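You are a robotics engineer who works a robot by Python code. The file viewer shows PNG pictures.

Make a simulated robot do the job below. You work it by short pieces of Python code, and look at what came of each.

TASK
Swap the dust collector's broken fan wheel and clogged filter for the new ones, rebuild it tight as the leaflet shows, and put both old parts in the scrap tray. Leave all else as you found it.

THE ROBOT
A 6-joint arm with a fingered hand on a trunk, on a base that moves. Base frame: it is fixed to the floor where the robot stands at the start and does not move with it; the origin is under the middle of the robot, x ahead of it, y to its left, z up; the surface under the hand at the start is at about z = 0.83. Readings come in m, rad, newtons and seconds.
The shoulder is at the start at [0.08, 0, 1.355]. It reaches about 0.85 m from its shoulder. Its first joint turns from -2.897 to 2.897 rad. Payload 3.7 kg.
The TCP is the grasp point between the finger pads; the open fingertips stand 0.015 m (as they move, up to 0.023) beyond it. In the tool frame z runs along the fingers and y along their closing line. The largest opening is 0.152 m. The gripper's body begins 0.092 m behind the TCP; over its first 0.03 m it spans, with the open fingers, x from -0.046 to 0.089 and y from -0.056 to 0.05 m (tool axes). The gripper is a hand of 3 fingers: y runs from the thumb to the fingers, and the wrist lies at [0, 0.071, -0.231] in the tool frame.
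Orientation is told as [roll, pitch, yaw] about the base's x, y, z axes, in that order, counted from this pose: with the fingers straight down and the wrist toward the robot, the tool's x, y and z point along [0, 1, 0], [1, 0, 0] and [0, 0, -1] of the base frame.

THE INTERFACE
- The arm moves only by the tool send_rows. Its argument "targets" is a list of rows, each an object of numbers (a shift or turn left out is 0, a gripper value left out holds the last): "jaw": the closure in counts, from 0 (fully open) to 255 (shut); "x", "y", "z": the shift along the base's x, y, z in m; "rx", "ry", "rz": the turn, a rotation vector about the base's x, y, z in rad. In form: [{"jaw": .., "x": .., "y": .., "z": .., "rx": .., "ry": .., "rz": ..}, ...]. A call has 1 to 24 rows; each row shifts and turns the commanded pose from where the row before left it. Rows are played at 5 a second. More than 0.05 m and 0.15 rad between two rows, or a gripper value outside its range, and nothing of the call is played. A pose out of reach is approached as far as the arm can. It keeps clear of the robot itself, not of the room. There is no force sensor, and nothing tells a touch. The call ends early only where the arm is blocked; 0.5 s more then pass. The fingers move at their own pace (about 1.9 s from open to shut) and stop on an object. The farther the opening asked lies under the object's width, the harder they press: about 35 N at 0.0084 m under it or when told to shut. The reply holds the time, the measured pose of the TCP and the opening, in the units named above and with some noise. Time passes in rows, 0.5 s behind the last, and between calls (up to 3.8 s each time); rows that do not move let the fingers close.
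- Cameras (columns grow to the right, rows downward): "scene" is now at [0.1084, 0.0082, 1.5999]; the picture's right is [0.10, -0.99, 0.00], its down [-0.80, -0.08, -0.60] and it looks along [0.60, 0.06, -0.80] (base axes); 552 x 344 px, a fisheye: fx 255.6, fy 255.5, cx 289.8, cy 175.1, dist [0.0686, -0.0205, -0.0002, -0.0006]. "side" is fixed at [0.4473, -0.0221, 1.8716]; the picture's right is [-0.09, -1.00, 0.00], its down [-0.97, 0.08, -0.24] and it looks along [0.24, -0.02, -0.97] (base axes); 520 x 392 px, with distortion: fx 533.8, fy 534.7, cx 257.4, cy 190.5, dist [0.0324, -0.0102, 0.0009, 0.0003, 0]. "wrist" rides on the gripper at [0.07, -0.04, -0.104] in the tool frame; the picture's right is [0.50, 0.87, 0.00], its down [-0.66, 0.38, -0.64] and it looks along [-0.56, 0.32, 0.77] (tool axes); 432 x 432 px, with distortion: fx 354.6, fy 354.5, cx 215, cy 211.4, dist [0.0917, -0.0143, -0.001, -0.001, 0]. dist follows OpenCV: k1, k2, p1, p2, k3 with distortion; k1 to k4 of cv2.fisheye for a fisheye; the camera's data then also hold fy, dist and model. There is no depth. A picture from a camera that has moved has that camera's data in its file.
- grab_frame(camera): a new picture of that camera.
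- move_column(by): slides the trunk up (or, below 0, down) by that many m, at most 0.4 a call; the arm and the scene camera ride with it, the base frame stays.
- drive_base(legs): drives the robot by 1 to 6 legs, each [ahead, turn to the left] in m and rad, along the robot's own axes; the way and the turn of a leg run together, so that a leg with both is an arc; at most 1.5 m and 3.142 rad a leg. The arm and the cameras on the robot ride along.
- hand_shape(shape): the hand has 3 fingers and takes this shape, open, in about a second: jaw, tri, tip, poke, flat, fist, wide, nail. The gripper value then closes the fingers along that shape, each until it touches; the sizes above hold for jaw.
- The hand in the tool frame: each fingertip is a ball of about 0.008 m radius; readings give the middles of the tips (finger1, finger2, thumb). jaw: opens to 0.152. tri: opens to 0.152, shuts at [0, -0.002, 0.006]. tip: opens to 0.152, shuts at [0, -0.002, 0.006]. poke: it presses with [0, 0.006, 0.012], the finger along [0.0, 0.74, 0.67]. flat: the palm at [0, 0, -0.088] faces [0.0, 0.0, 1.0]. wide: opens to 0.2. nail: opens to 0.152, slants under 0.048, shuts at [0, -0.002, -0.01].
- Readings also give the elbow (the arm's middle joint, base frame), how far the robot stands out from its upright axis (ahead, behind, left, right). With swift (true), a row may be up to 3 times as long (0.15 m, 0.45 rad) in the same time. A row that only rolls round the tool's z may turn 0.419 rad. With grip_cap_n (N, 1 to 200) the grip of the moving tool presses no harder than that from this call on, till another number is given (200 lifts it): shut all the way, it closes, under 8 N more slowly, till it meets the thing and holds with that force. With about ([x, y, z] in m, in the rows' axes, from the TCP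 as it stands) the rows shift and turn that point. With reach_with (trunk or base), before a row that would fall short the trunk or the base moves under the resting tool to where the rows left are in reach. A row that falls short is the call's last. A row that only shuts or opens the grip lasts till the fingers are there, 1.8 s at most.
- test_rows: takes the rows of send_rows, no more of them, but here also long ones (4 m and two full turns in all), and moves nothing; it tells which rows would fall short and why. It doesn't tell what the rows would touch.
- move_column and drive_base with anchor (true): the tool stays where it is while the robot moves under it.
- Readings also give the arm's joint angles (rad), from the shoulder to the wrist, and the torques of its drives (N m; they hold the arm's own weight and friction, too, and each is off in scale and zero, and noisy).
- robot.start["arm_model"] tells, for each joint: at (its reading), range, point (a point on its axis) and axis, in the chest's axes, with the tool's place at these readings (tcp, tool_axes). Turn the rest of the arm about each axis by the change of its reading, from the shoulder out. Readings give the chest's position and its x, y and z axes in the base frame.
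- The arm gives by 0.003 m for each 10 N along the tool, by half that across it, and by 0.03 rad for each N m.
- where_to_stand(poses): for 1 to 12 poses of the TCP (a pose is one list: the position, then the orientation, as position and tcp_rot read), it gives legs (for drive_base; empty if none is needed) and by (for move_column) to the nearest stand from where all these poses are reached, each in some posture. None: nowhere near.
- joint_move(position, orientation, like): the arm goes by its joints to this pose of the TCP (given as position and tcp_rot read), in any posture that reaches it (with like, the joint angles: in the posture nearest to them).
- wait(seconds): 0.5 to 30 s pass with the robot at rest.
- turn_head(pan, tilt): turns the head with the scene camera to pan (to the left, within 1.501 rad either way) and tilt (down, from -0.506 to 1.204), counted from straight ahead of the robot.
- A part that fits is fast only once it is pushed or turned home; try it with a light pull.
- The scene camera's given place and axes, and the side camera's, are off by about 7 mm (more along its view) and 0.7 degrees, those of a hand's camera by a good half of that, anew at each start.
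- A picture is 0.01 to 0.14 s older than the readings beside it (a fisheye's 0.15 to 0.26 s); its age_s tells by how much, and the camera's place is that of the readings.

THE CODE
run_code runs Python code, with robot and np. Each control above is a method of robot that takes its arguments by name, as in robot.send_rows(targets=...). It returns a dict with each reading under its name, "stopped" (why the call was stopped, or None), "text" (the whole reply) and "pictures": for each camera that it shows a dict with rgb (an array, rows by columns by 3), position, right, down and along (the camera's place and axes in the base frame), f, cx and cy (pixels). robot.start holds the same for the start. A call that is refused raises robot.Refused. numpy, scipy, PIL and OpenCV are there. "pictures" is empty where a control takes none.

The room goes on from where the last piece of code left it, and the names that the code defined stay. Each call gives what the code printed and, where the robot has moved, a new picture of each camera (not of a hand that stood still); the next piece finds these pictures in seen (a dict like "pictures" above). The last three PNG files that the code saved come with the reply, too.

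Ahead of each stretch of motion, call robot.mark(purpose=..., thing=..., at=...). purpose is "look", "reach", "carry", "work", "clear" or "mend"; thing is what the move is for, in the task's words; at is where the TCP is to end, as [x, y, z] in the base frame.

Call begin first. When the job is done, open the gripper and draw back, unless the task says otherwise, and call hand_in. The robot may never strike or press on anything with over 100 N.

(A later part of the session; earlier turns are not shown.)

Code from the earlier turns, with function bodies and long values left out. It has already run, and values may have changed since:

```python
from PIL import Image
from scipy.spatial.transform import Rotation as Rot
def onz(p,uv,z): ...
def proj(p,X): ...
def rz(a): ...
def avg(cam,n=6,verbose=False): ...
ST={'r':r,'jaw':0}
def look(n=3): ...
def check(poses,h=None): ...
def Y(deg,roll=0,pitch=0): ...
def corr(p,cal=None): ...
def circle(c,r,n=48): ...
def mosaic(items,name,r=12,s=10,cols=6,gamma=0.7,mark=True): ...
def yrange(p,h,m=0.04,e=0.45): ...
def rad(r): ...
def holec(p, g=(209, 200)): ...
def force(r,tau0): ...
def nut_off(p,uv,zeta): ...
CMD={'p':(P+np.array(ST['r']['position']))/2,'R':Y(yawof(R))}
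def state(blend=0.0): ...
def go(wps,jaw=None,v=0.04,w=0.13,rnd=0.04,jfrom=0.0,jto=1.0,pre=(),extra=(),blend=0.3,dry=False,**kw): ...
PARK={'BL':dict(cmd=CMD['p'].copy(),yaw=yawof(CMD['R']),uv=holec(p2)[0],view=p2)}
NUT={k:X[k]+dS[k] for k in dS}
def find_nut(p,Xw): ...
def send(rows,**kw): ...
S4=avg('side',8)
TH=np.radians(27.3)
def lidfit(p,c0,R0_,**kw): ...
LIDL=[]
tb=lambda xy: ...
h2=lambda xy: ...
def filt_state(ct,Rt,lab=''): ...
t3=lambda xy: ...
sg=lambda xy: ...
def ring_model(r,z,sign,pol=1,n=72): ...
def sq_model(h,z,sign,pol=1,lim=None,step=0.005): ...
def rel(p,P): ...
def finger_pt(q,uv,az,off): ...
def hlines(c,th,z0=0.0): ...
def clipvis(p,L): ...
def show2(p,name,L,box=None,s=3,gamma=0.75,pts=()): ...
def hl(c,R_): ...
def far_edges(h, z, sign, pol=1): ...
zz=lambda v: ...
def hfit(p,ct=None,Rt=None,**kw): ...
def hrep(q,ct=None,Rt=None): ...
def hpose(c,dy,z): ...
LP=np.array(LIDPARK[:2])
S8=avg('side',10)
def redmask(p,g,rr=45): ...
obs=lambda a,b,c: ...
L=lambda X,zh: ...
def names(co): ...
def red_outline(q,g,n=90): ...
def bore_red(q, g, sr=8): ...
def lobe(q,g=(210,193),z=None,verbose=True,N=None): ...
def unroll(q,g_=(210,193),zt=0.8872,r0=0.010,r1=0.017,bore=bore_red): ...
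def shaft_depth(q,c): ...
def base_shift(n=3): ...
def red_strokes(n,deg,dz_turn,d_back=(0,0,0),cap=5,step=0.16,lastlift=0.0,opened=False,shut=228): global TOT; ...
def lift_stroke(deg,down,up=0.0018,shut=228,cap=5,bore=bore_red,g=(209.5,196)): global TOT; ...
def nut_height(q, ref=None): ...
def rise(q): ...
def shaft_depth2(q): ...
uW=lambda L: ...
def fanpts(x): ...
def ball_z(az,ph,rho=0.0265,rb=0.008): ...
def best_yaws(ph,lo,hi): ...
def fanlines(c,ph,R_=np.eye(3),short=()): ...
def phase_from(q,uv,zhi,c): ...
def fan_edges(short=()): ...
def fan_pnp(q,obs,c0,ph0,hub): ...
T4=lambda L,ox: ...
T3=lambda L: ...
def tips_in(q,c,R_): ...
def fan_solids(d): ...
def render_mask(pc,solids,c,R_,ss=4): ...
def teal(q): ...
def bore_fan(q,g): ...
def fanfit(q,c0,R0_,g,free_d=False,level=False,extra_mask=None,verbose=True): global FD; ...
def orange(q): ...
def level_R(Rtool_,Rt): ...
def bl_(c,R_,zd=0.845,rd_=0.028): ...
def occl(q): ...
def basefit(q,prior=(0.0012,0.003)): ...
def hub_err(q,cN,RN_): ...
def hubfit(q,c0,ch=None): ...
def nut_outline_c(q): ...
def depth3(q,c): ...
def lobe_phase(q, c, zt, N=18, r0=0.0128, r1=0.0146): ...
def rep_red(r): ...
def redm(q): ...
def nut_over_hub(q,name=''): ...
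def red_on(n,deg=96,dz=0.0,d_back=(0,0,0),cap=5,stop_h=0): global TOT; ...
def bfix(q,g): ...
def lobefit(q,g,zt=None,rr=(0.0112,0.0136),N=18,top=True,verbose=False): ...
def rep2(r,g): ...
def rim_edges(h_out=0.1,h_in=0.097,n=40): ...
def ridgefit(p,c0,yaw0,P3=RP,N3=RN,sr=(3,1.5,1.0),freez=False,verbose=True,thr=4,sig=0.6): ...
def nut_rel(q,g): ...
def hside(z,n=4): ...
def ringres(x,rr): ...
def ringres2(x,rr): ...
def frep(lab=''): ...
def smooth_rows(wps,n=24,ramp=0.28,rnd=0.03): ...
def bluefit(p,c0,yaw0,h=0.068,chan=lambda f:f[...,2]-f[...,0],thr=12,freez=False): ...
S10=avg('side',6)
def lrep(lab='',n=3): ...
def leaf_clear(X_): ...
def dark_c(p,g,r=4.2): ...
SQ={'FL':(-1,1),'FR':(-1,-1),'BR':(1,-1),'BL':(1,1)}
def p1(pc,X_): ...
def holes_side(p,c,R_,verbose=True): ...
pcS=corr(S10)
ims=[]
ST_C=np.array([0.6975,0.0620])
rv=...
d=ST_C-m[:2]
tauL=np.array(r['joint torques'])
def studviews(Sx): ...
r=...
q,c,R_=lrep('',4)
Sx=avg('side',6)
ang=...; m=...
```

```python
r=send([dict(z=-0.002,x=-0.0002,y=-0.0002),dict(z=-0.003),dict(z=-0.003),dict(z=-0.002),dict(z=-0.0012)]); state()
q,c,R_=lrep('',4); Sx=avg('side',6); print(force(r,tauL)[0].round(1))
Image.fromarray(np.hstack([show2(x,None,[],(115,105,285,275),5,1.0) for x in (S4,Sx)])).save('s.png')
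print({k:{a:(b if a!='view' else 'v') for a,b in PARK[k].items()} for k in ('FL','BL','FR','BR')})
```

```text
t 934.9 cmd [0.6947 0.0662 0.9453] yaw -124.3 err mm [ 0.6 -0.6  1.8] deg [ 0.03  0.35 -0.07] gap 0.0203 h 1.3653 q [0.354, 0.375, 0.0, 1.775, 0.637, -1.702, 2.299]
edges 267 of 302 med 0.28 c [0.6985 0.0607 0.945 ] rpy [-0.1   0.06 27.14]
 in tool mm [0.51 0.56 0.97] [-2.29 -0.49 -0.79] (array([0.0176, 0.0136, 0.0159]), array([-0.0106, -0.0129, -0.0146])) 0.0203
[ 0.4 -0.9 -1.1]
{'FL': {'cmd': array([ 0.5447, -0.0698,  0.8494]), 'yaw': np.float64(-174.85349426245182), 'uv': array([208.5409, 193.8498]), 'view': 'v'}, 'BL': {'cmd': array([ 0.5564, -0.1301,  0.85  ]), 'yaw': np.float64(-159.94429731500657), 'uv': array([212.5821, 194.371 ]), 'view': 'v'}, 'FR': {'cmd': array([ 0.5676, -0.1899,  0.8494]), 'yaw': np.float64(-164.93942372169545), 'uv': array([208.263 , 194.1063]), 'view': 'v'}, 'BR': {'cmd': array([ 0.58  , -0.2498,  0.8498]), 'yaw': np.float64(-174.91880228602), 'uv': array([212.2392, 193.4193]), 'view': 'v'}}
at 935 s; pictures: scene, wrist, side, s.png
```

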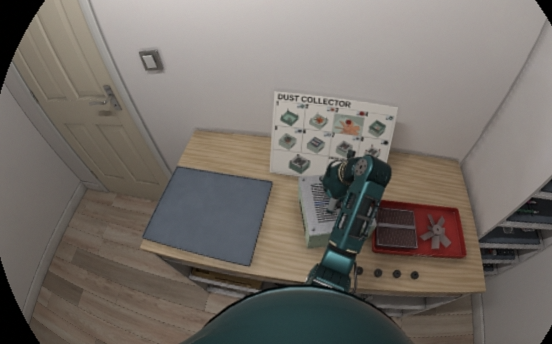

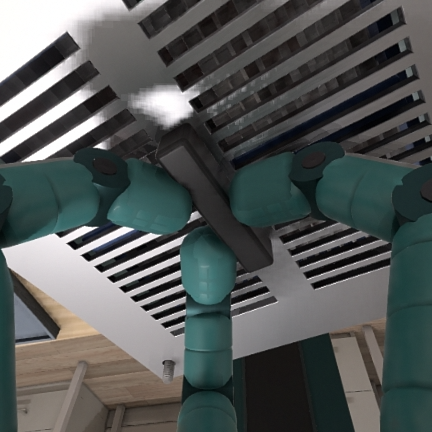

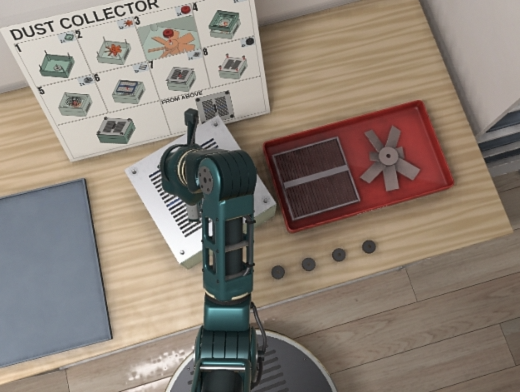

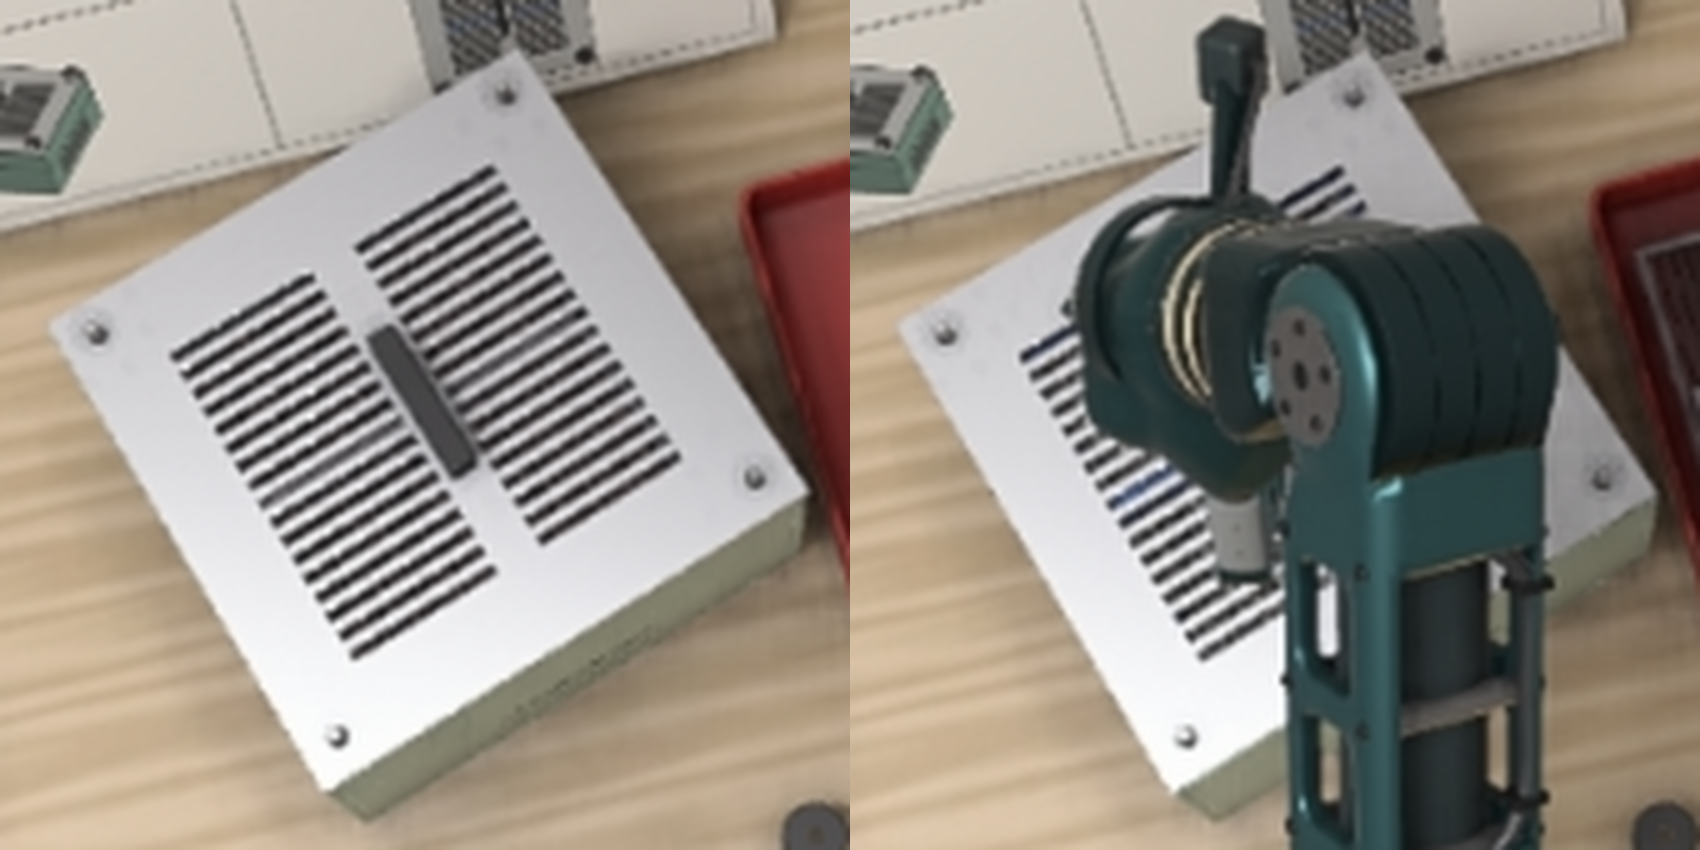

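```python
for k in ('FL','BL','FR','BR'):
    p=PARK[k]['cmd']; print('park',k,[(h,yrange((p[0],p[1],0.848),h),yrange((p[0],p[1],0.99),h)) for h in (1.365,1.42,1.47)])
for k in NUT:
    n=NUT[k]; print('stud',k,[(h,yrange((n[0],n[1],0.966),h),yrange((n[0],n[1],0.985),h)) for h in (1.365,1.42,1.47)])
Image.fromarray(np.hstack([show2(S10,None,[],(150,0,280,135),7,1.0),show2(S4,None,[],(60,55,190,160),7,1.0)[:945] if 0 else show2(S10,None,[],(20,10,150,145),7,1.0)])).save('s.png')
```

```text
park FL [(1.365, (-193, -111, 82), (-187, -159, 28)), (1.42, (-194, -95, 99), (-190, -136, 54)), (1.47, (-195, -73, 122), (-192, -121, 71))]
park BL [(1.365, (-201, -116, 85), (-196, -160, 36)), (1.42, (-202, -98, 104), (-199, -140, 59)), (1.47, (-203, -68, 135), (-200, -126, 74))]
park FR [(1.365, (-208, -117, 91), (-203, -158, 45)), (1.42, (-209, -95, 114), (-205, -141, 64)), (1.47, (-210, -48, 162), (-207, -127, 80))]
park BR [(1.365, (-213, -111, 102), (-209, -153, 56)), (1.42, (-214, -76, 138), (-211, -138, 73)), (1.47, (-215, -119, 96), (-212, -124, 88))]
stud FL [(1.365, (-158, -113, 45), (-157, -121, 36)), (1.42, (-160, -95, 65), (-159, -101, 58)), (1.47, (-161, -82, 79), (-161, -87, 74))]
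stud FR [(1.365, (-181, -122, 59), (-181, -127, 54)), (1.42, (-183, -107, 76), (-182, -112, 70)), (1.47, (-184, -92, 92), (-184, -98, 86))]
stud BR [(1.365, (-172, -79, 93), (-171, -75, 96)), (1.42, (-173, -95, 78), (-173, -89, 84)), (1.47, (-174, -114, 60), (-174, -106, 68))]
stud BL [(1.365, (-153, -74, 79), (-153, -79, 74)), (1.42, (-155, -55, 100), (-154, -63, 91)), (1.47, (-156, -44, 112), (-155, -34, 121))]
at 935 s; pictures: s.png
```

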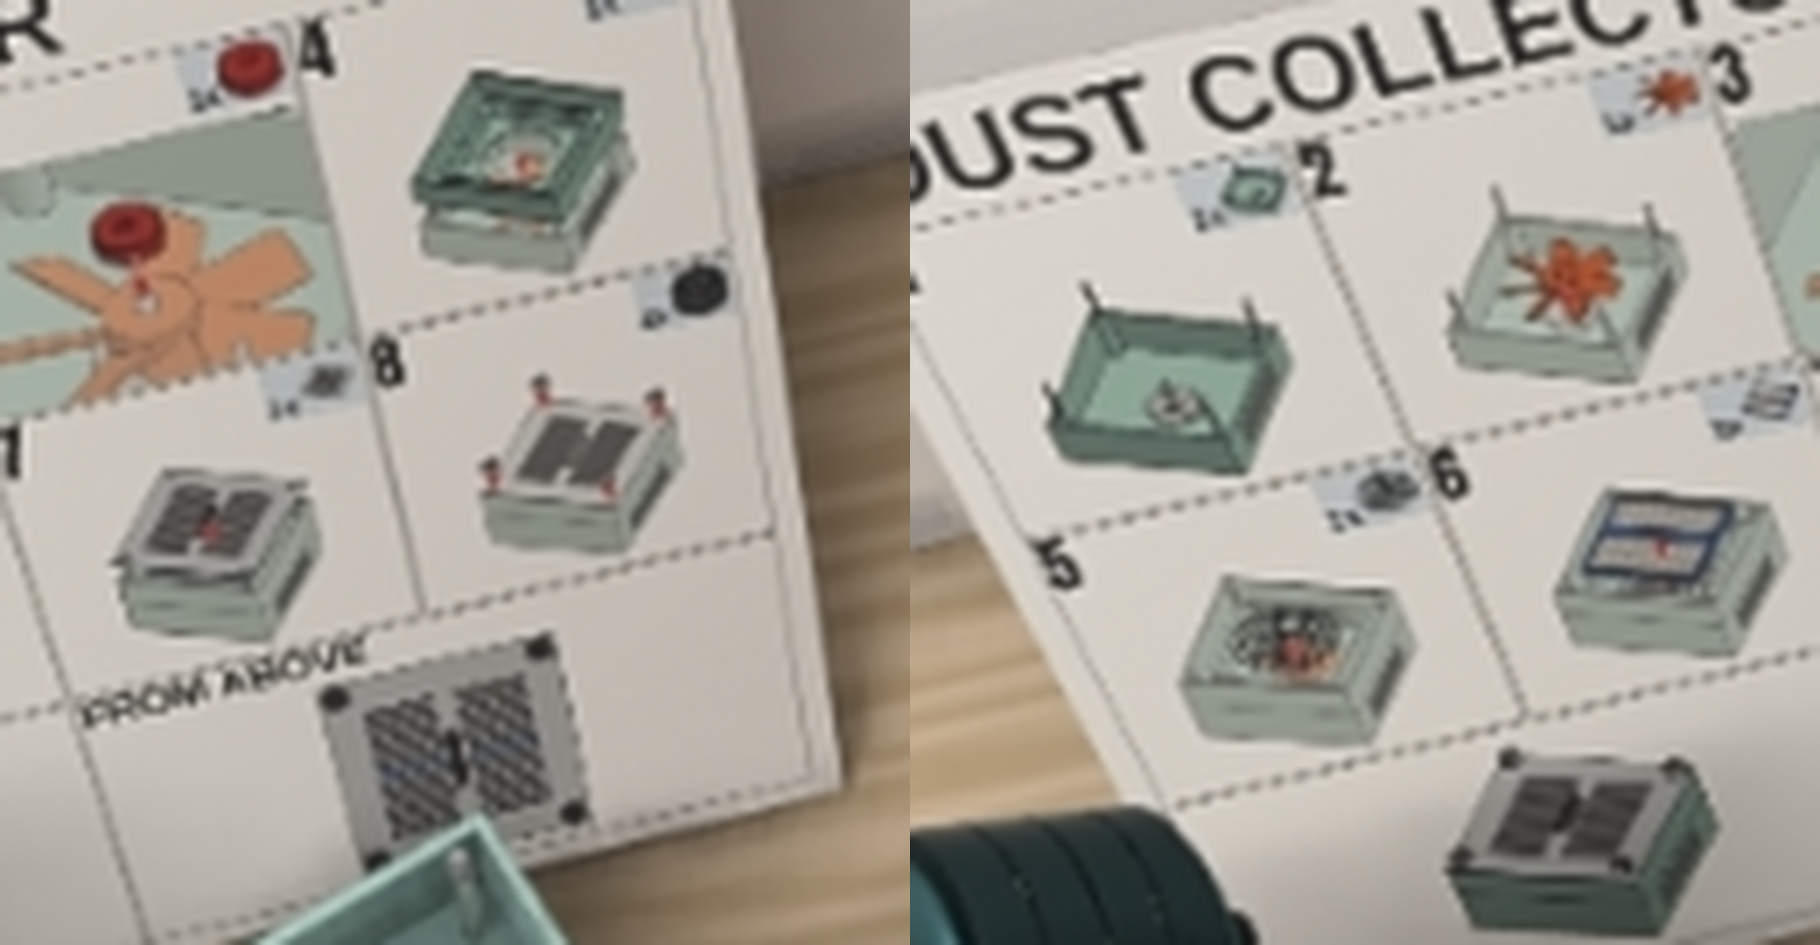

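```python
robot.mark(purpose="clear",thing="lid",at=[0.69,0.05,0.99])
send([dict(z=-0.0005),dict(jaw=180),dict(z=0.008)],grip_cap_n=10)
pk=PARK['BR']['cmd']
robot.mark(purpose="reach",thing="thumb nut (back right)",at=[float(pk[0]),float(pk[1]),0.848])
rows,ps=smooth_rows([((0.694,0.062,0.99),Y(-130)),((0.63,-0.11,0.99),Y(-160)),((0.597,-0.205,0.94),Y(-162))],13,rnd=0.03); send(rows); state()
r=robot.hand_shape(shape='jaw'); ST['r']=r; ST['jaw']=0
S11=avg('side',6)
go([((pk[0],pk[1],0.895),Y(-160)),((pk[0],pk[1],0.868),Y(-160))],jaw=188,jfrom=0,jto=0.5,v=0.015,rnd=0.02,extra=[dict(z=0.0)])
q=look(3); N,c_,g_=find_nut(q,[pk[0],pk[1],0.843]); print(N,c_,g_,(N-q['P'])*1000,rad(ST['r']))
mosaic([('',q,c_)],'c.png',r=70,s=5,cols=1,gamma=0.6)
Image.fromarray(np.hstack([show2(x,None,[],(115,105,285,275),5,1.0) for x in (S4,S11)])).save('s.png')
```

```text
reach ############# max step 0.0347
t 939.4 cmd [ 0.597 -0.205  0.94 ] yaw -162.0 err mm [1.1 0.5 0.7] deg [ 0.17  0.05 -0.24] gap 0.047 h 1.3653 q [1.025, 0.342, 0.0, 1.819, 0.616, -1.749, 2.3]
t 943.0 cmd [ 0.58   -0.2499  0.868 ] yaw -160.0 err mm [0.2 0.  1.3] deg [-0.04  0.13 -0.03] gap 0.0411 h 1.3655 q [1.136, 0.344, 0.0, 1.529, 0.651, -1.595, 2.021]
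[ 0.5788 -0.2492  0.843 ] [211.5364 167.9909] [210.8102 165.3051] [ -1.4324   0.3071 -25.7277] (array([0.0267, 0.0262, 0.0299]), array([0.0058, 0.0058, 0.0058]))
at 943 s; pictures: scene, wrist, side, c.png, s.png
```

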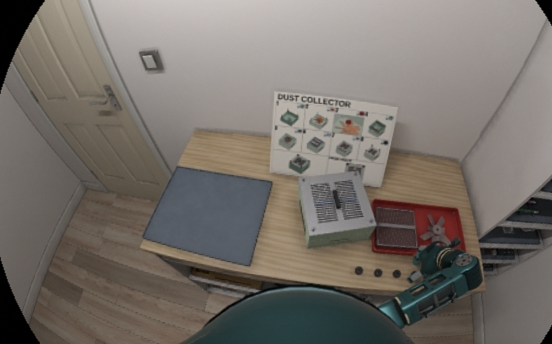

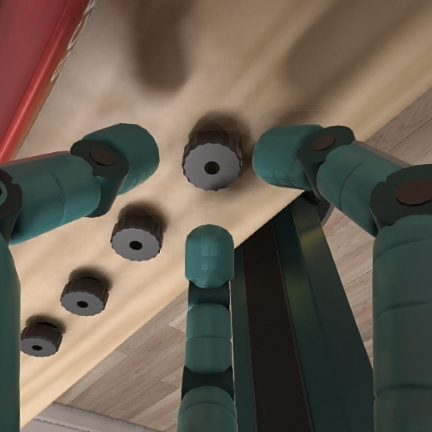

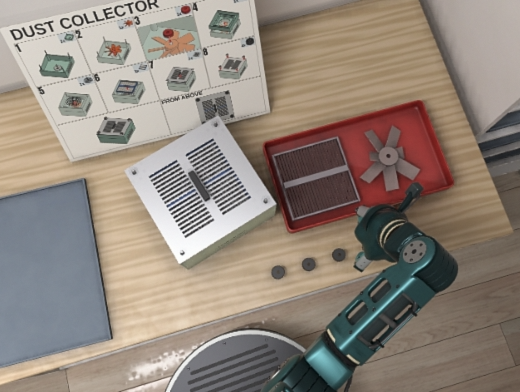

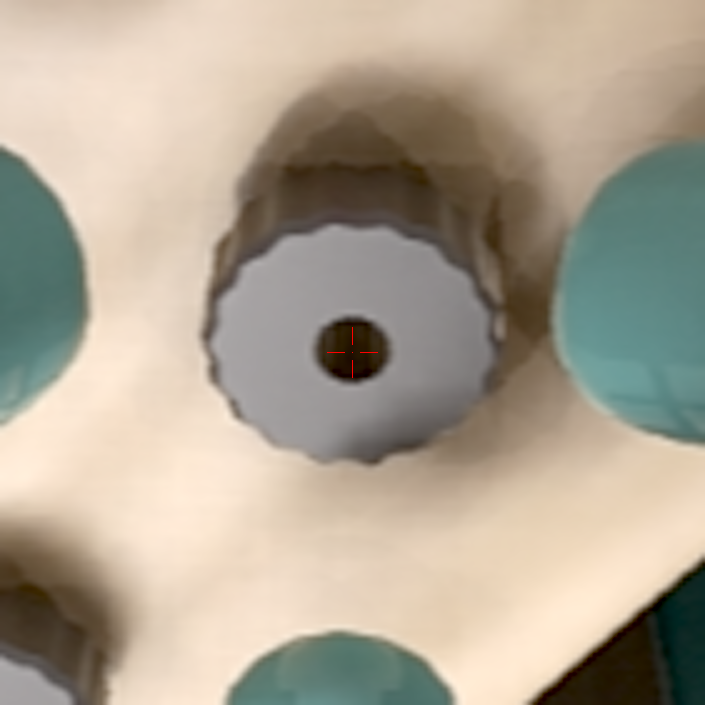

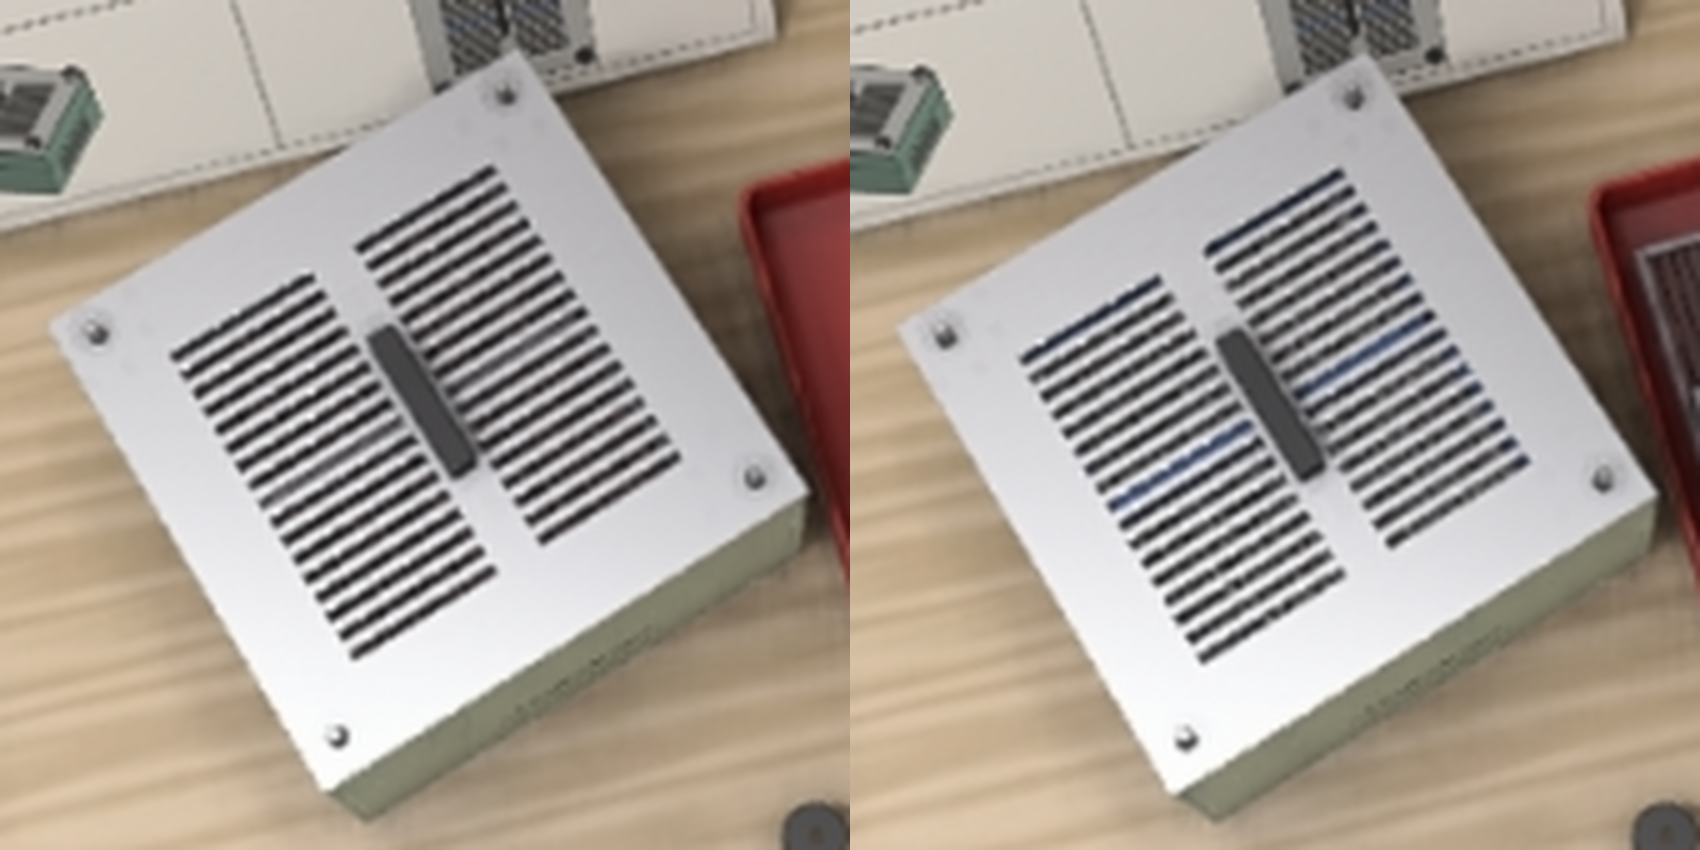

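```python
go([((CMD['p'][0]-0.001,CMD['p'][1]+0.0001,0.8488),Y(-160))],v=0.01,blend=0)
q=look(3); h_,_=holec(q); print(h_,rad(ST['r']),nut_off(q,h_,0.0063)*1000)
mosaic([('',q,h_)],'c.png',r=70,s=5,cols=1,gamma=0.6)
```

```text
t 943.9 cmd [ 0.579  -0.2498  0.8488] yaw -160.0 err mm [-0.3  0.7  0.1] deg [ 0.05  0.16 -0.  ] gap 0.0402 h 1.3655 q [1.136, 0.333, 0.0, 1.468, 0.651, -1.541, 1.977]
[211.7183 194.1098] (array([0.0285, 0.0279, 0.0285]), array([0.0055, 0.0053, 0.0066])) [-1.0266 -0.3286 -6.3   ]
at 944 s; pictures: scene, wrist, side, c.png
```

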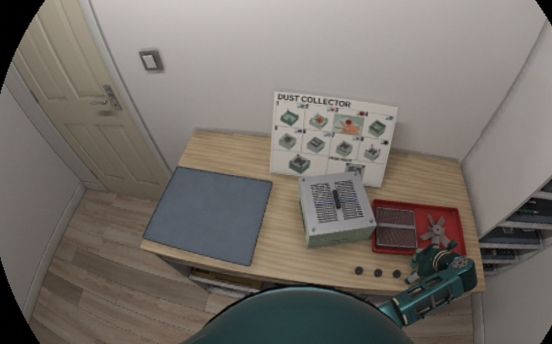

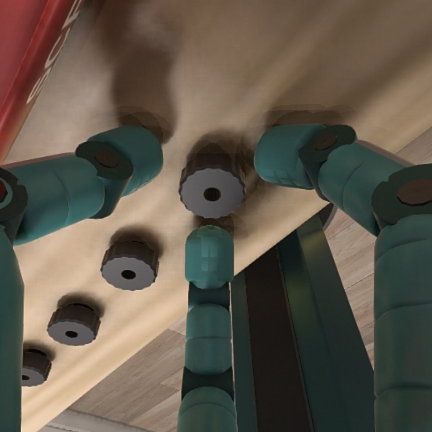

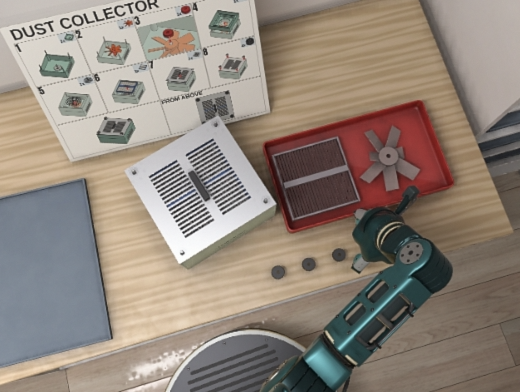

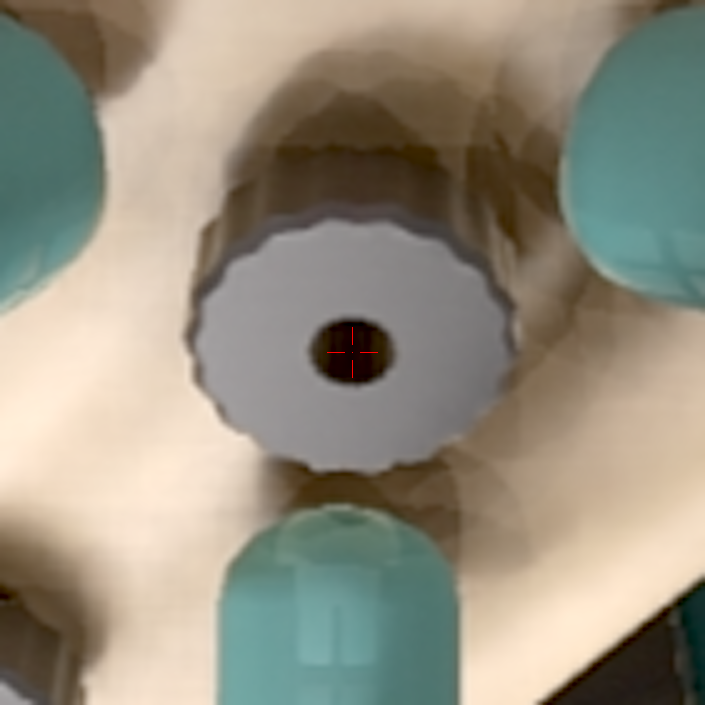

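```python
r=send([dict(x=-0.0006,y=-0.0005,z=-0.0008),dict(jaw=236),dict(z=0.0),dict(z=0.0)],grip_cap_n=5); q=look(3); h0,_=holec(q); print(h0,rad(r),r['finger_gap'])
robot.mark(purpose="carry",thing="thumb nut (back right)",at=[0.8134,0.0251,0.974])
r=send([dict(z=0.002),dict(z=0.005),dict(z=0.006),dict(z=0.003)]); state(); q1=look(3); h1,_=holec(q1); print(h1,rad(r),r['finger_gap'])
mosaic([('',q,h0),('',q1,h1)],'c.png',r=70,s=5,cols=2,gamma=0.6)
pc=corr(q1)
for ze in (0.004,0.006,0.02,0.03,0.035,0.04,0.045): print(ze,p1(pc,q1['P']+q1['R']@[0,0,ze]).round(1))
STUD={k:np.array([0.6975,0.062,0.9545])+rz(np.radians(27.33))@np.array([s[0]*0.086,s[1]*0.086,0]) for k,s in SQ.items()}; print(STUD)
```

```text
[210.8713 194.3442] (array([0.0202, 0.019 , 0.017 ]), array([0.0065, 0.0055, 0.0057])) 0.0207
t 946.4 cmd [ 0.5784 -0.2503  0.864 ] yaw -160.0 err mm [-0.5  0.   0.4] deg [-0.01  0.13 -0.05] gap 0.0207 h 1.3655 q [1.14, 0.34, 0.0, 1.517, 0.651, -1.585, 2.009]
[210.7687 194.2515] (array([0.0202, 0.019 , 0.017 ]), array([0.0065, 0.0055, 0.0057])) 0.0207
0.004 [209.3 196.6]
0.006 [209.3 193.4]
0.02 [209.8 173. ]
0.03 [210.2 160.1]
0.035 [210.3 154.2]
0.04 [210.4 148.5]
0.045 [210.6 143. ]
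{'FL': array([0.5816, 0.0989, 0.9545]), 'FR': array([ 0.6606, -0.0539,  0.9545]), 'BR': array([0.8134, 0.0251, 0.9545]), 'BL': array([0.7344, 0.1779, 0.9545])}
at 946 s; pictures: scene, wrist, side, c.png
```

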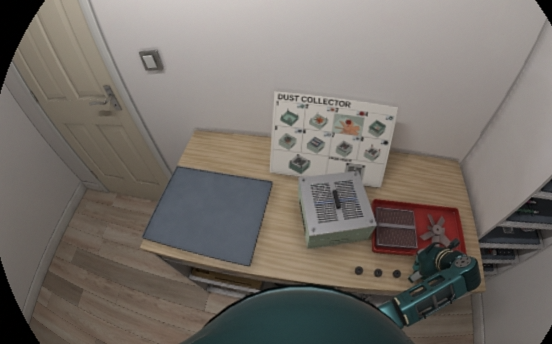

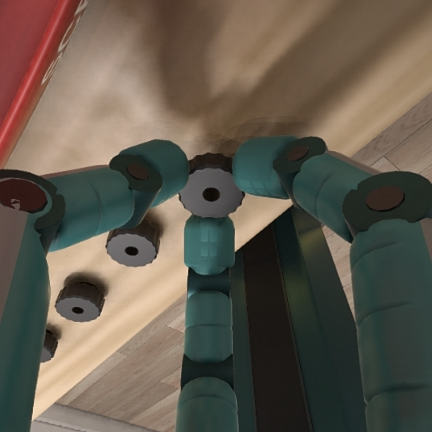

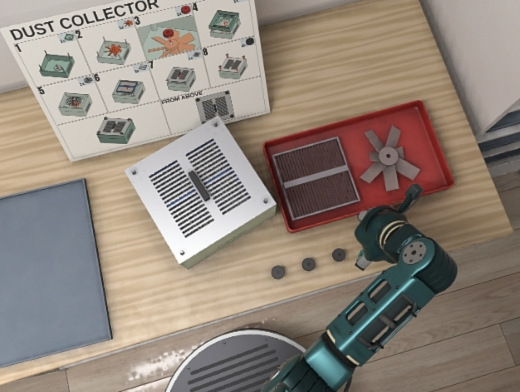

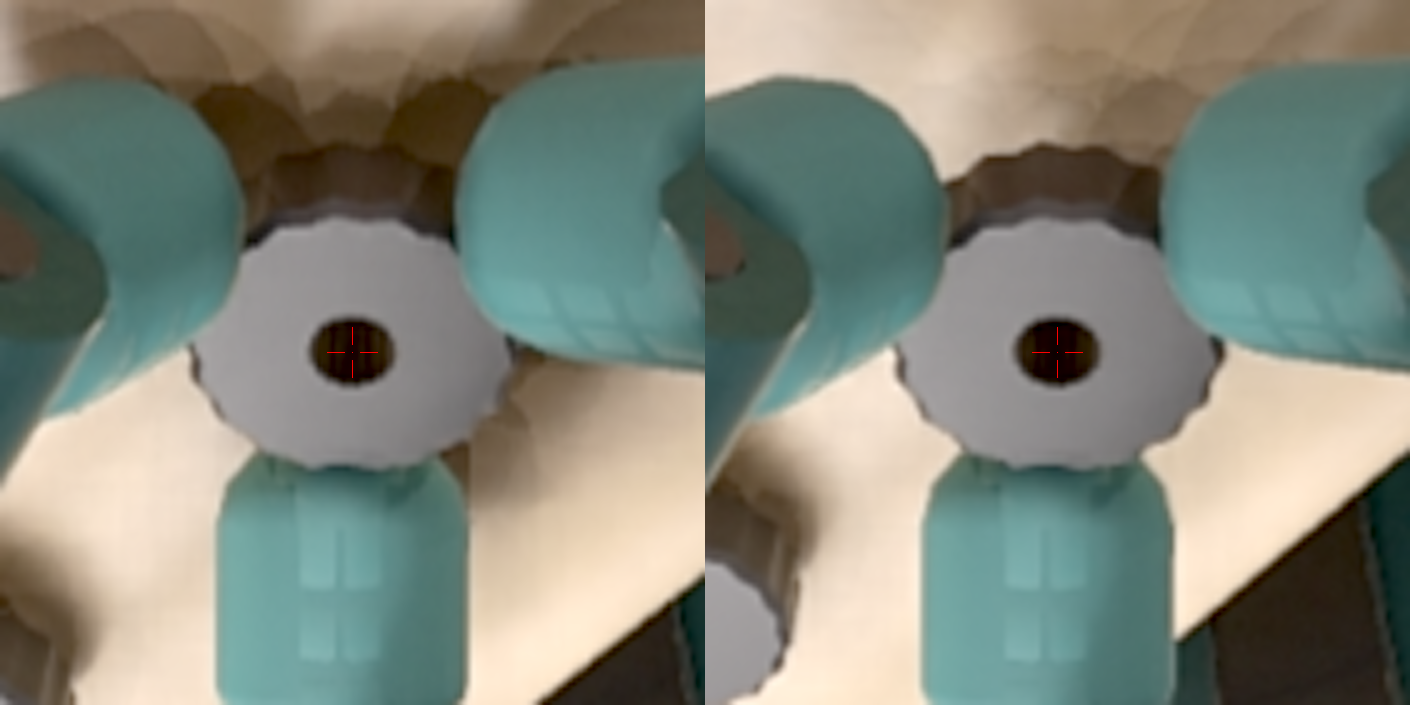

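```python
def stud_px(q,k,lidpose):
    c,R_=lidpose; s=SQ[k]; return c+R_@np.array([s[0]*0.086,s[1]*0.086,0.0103])
s_=STUD['BR']
rows,ps=smooth_rows([((0.60,-0.235,0.945),Y(-152)),((0.735,-0.12,0.997),Y(-122)),((s_[0],s_[1],1.002),Y(-84)),((s_[0],s_[1],0.997),Y(-82))],18,rnd=0.03)
print(max(np.linalg.norm([x['rx'],x['ry'],x['rz']]) for x in rows))
assert '.' not in check(ps)
send(rows); state(0.3); q=look(4); h_,_=holec(q); print(h_)
c,R_=lidfit(q,np.array([0.6975,0.062,0.9442]),rz(TH),search=(5,3,2,1.5),prior=(0.003,0.004)); Xs=stud_px(q,'BR',(c,R_)); print(Xs,Xs-q['P'])
show2(q,'w.png',[c+l@R_.T for l in LIDL],(0,0,432,432),2.2,0.8)
show2(q,'c.png',[circle(Xs,0.0025),circle(Xs-[0,0,0.0103],0.0035)],(180,110,240,170),14,0.8)
```

```text
reach ################## max step 0.0322
0.12054601006876063
t 950.5 cmd [0.8133 0.025  0.997 ] yaw -82.0 err mm [-0.6 -0.2 -0.4] deg [ 0.28 -0.04 -0.06] gap 0.0207 h 1.3655 q [0.405, 1.033, 0.0, 0.698, 0.707, -1.88, 1.45]
[210.9229 193.8881]
edges 197 of 219 med 0.2 c [0.6966 0.0614 0.9431] rpy [ 0.    0.11 27.15]
[0.8124 0.0241 0.9532] [-0.0004 -0.0003 -0.0426]
at 950 s; pictures: scene, wrist, side, w.png, c.png
```

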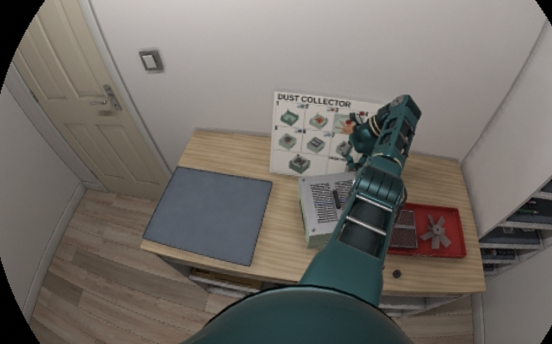

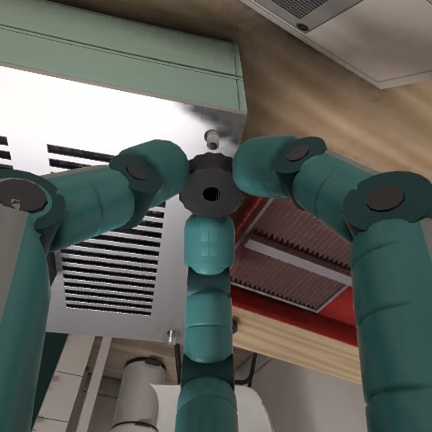

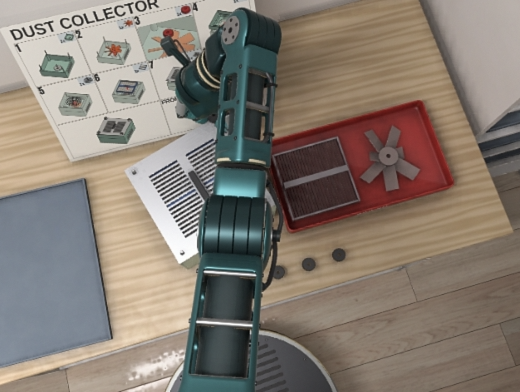

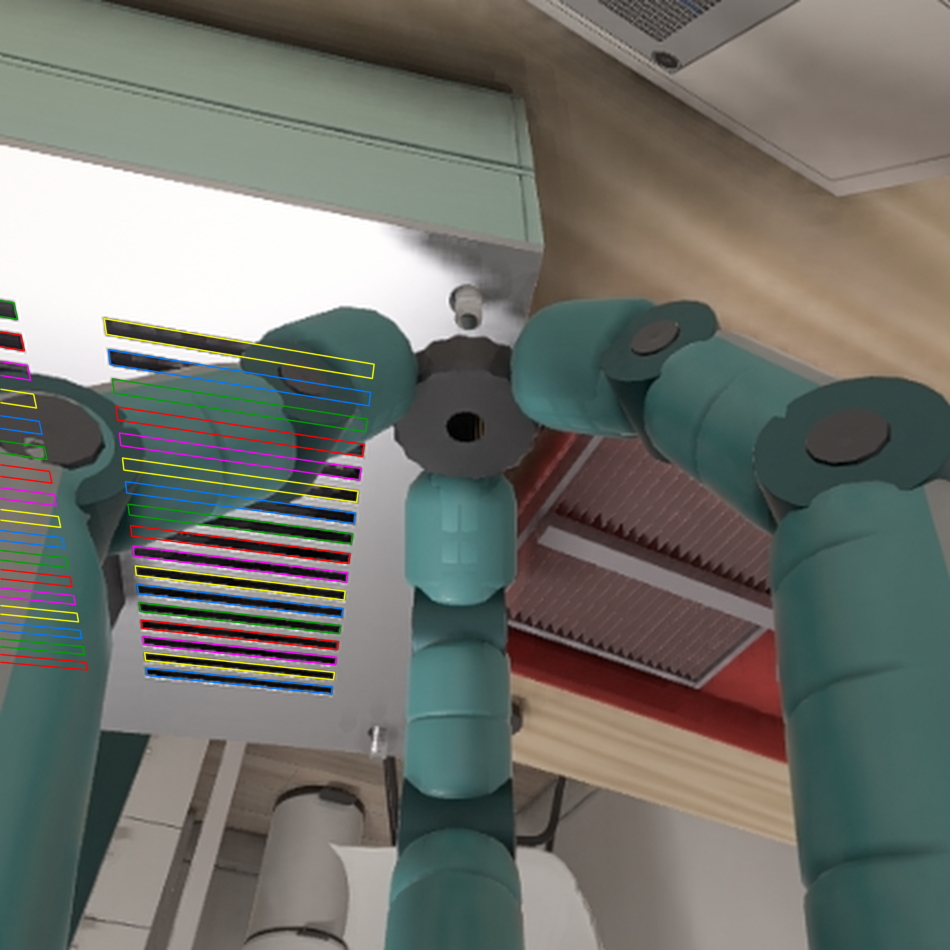

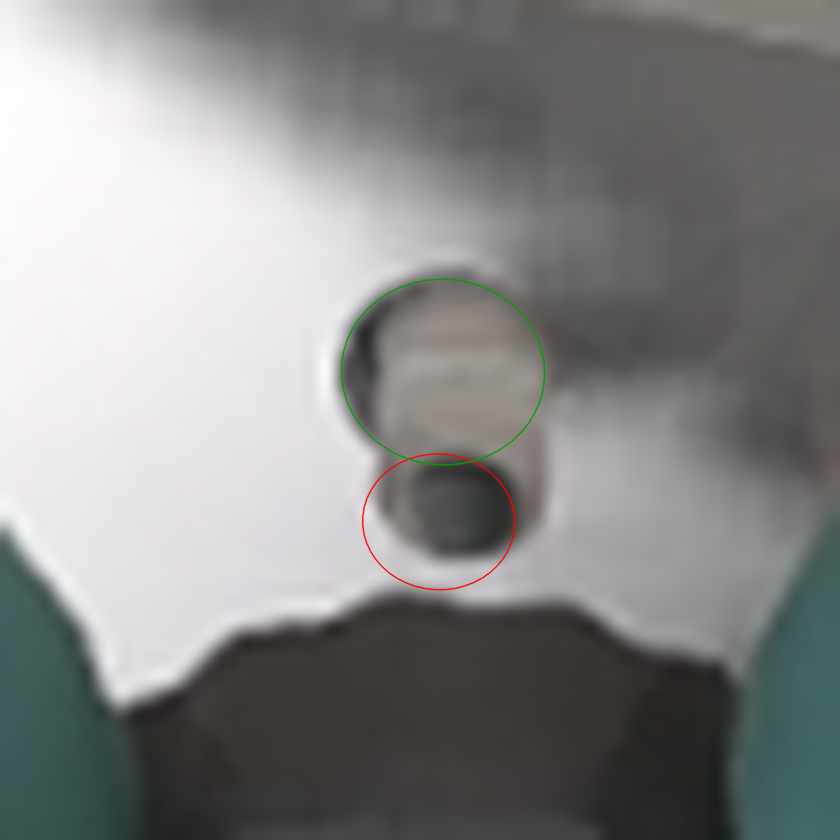

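```python
def nut_axis(q,h_):
    # point of the held nut's top: on the ray, nearest to the tool's axis
    pc=corr(q); best=min(((np.linalg.norm((q['R'].T@(onz(pc,h_,q['P'][2]-z)-q['P']))[:2]),z) for z in np.arange(-0.002,0.014,0.0001))); return onz(pc,h_,q['P'][2]-best[1]),best[1]
def stud_local(q,lp,uv):
    c,R_=lp; Xs=onz(corr(q),uv,(c+R_@[0,0,0.0103])[2]); return R_.T@(Xs-c)
def align_state(k,n=3,prior=(0.003,0.003)):
    q=look(n); h_,_=holec(q); c,R_=lidfit(q,LP[0],rz(TH),search=(4,3,2,1.5),prior=prior,verbose=False); LP[0],LP[1]=c,R_; Xs=c+R_@SL[k]; Xn,ze=nut_axis(q,h_)
    d=Xs-Xn; print('nut px',h_.round(1),'zeta %.4f'%ze,'stud-nut mm',(d[:2]*1000).round(2),'nut top over stud tip mm %.1f'%(-d[2]*1000),'TCP over tip %.1f'%((q['P'][2]-Xs[2])*1000),'lid rpy',Rot.from_matrix(R_).as_euler('xyz',degrees=True).round(2),rad(ST['r'])[0]); return q,d,h_
LP=[c,R_]; SL={}
SL['BR']=stud_local(q,LP,(212.5,145.8)); print(SL['BR'])
Xn,ze=nut_axis(q,h_); d=c+R_@SL['BR']-Xn; print(d,ze)
dz=d[2]+0.0135+0.002
r=send([dict(x=d[0]*0.5,y=d[1]*0.5,z=dz*0.2),dict(x=d[0]*0.5,y=d[1]*0.5,z=dz*0.35),dict(z=dz*0.3),dict(z=dz*0.15)]); state()
q,d,h_=align_state('BR'); tauN=np.array(r['joint torques'])
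show2(q,'c.png',[circle(LP[0]+LP[1]@SL['BR'],0.0025)],(150,120,270,240),7,0.7)
```

```text
[ 0.0868 -0.0866  0.0105]
[ 0.0002 -0.0001 -0.0368] 0.005700000000000004
t 951.6 cmd [0.8134 0.0249 0.9756] yaw -82.0 err mm [-0.6 -0.9  0.3] deg [ 0.11  0.03 -0.25] gap 0.0207 h 1.3655 q [0.405, 1.038, 0.0, 0.606, 0.691, -1.813, 1.393]
nut px [211.2 193.7] zeta 0.0058 stud-nut mm [-0.08 -0.29] nut top over stud tip mm 15.1 TCP over tip 20.9 lid rpy [-0.03 -0.01 26.99] [0.0202 0.019  0.017 ]
at 952 s; pictures: scene, wrist, side, c.png
```

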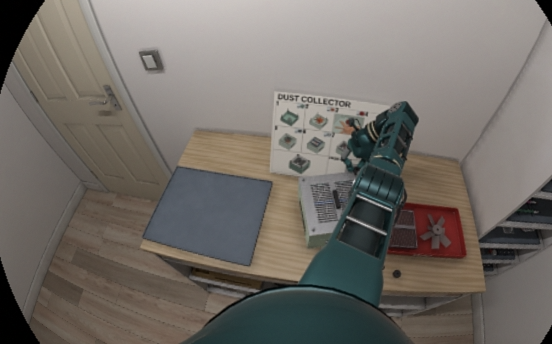

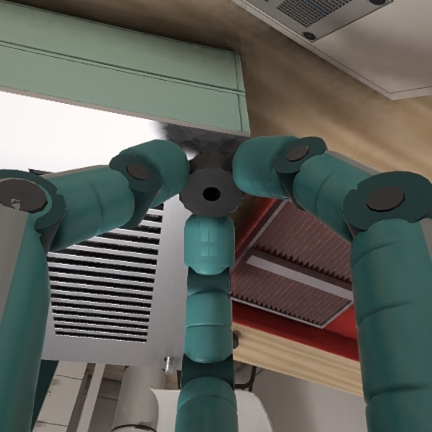

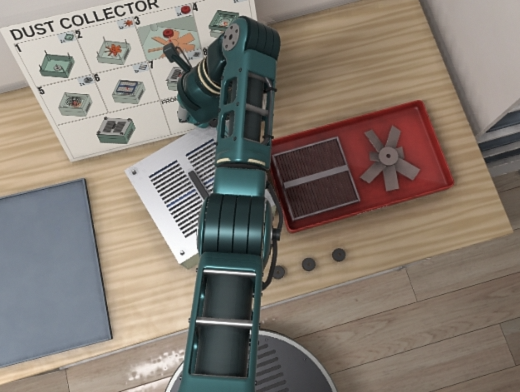

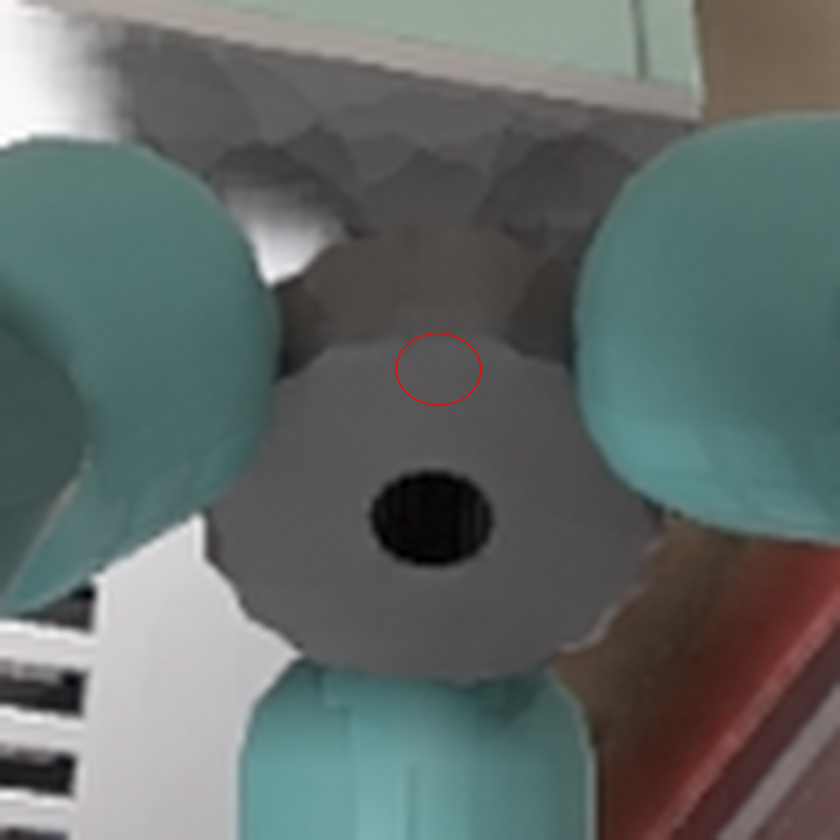

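```python
r=send([dict(x=d[0]*0.7,y=d[1]*0.7,z=-0.0015),dict(z=-0.002),dict(z=-0.0015),dict(z=-0.0005)]); state(); q,d,h_=align_state('BR'); print(force(r,tauN)[0].round(1))
if abs(h_[1]-193.7)<1.2 and np.hypot(*d[:2])<0.0012:
    dz=max(d[2]+0.0052,-0.005)
    r=send([dict(x=d[0]*0.7,y=d[1]*0.7,z=dz*0.4),dict(z=dz*0.4),dict(z=dz*0.2)]); state(); q,d,h_=align_state('BR'); print(force(r,tauN)[0].round(1))
show2(q,'c.png',[circle(LP[0]+LP[1]@SL['BR'],0.0025)],(150,120,270,240),7,0.7)
```

```text
t 952.7 cmd [0.8133 0.0247 0.9701] yaw -82.0 err mm [ 0.2 -0.2  0.2] deg [ 0.17  0.06 -0.09] gap 0.0207 h 1.3655 q [0.407, 1.042, 0.0, 0.576, 0.688, -1.794, 1.375]
nut px [211.2 193.7] zeta 0.0058 stud-nut mm [-0.19 -0.03] nut top over stud tip mm 10.0 TCP over tip 15.8 lid rpy [ 0.09 -0.03 27.13] [0.0202 0.019  0.017 ]
[-0.2 -0.2 -0.6]
t 953.4 cmd [0.8132 0.0247 0.9653] yaw -82.0 err mm [-0.2  0.1  0.9] deg [ 0.06 -0.01 -0.15] gap 0.0206 h 1.3655 q [0.407, 1.047, 0.0, 0.553, 0.686, -1.778, 1.363]
nut px [210.5 194.4] zeta 0.0054 stud-nut mm [ 0.07 -0.21] nut top over stud tip mm 6.8 TCP over tip 12.2 lid rpy [-0.05  0.02 27.09] [0.0202 0.019  0.017 ]
[ 0.4  0.1 -3.3]
at 953 s; pictures: scene, wrist, side, c.png
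```

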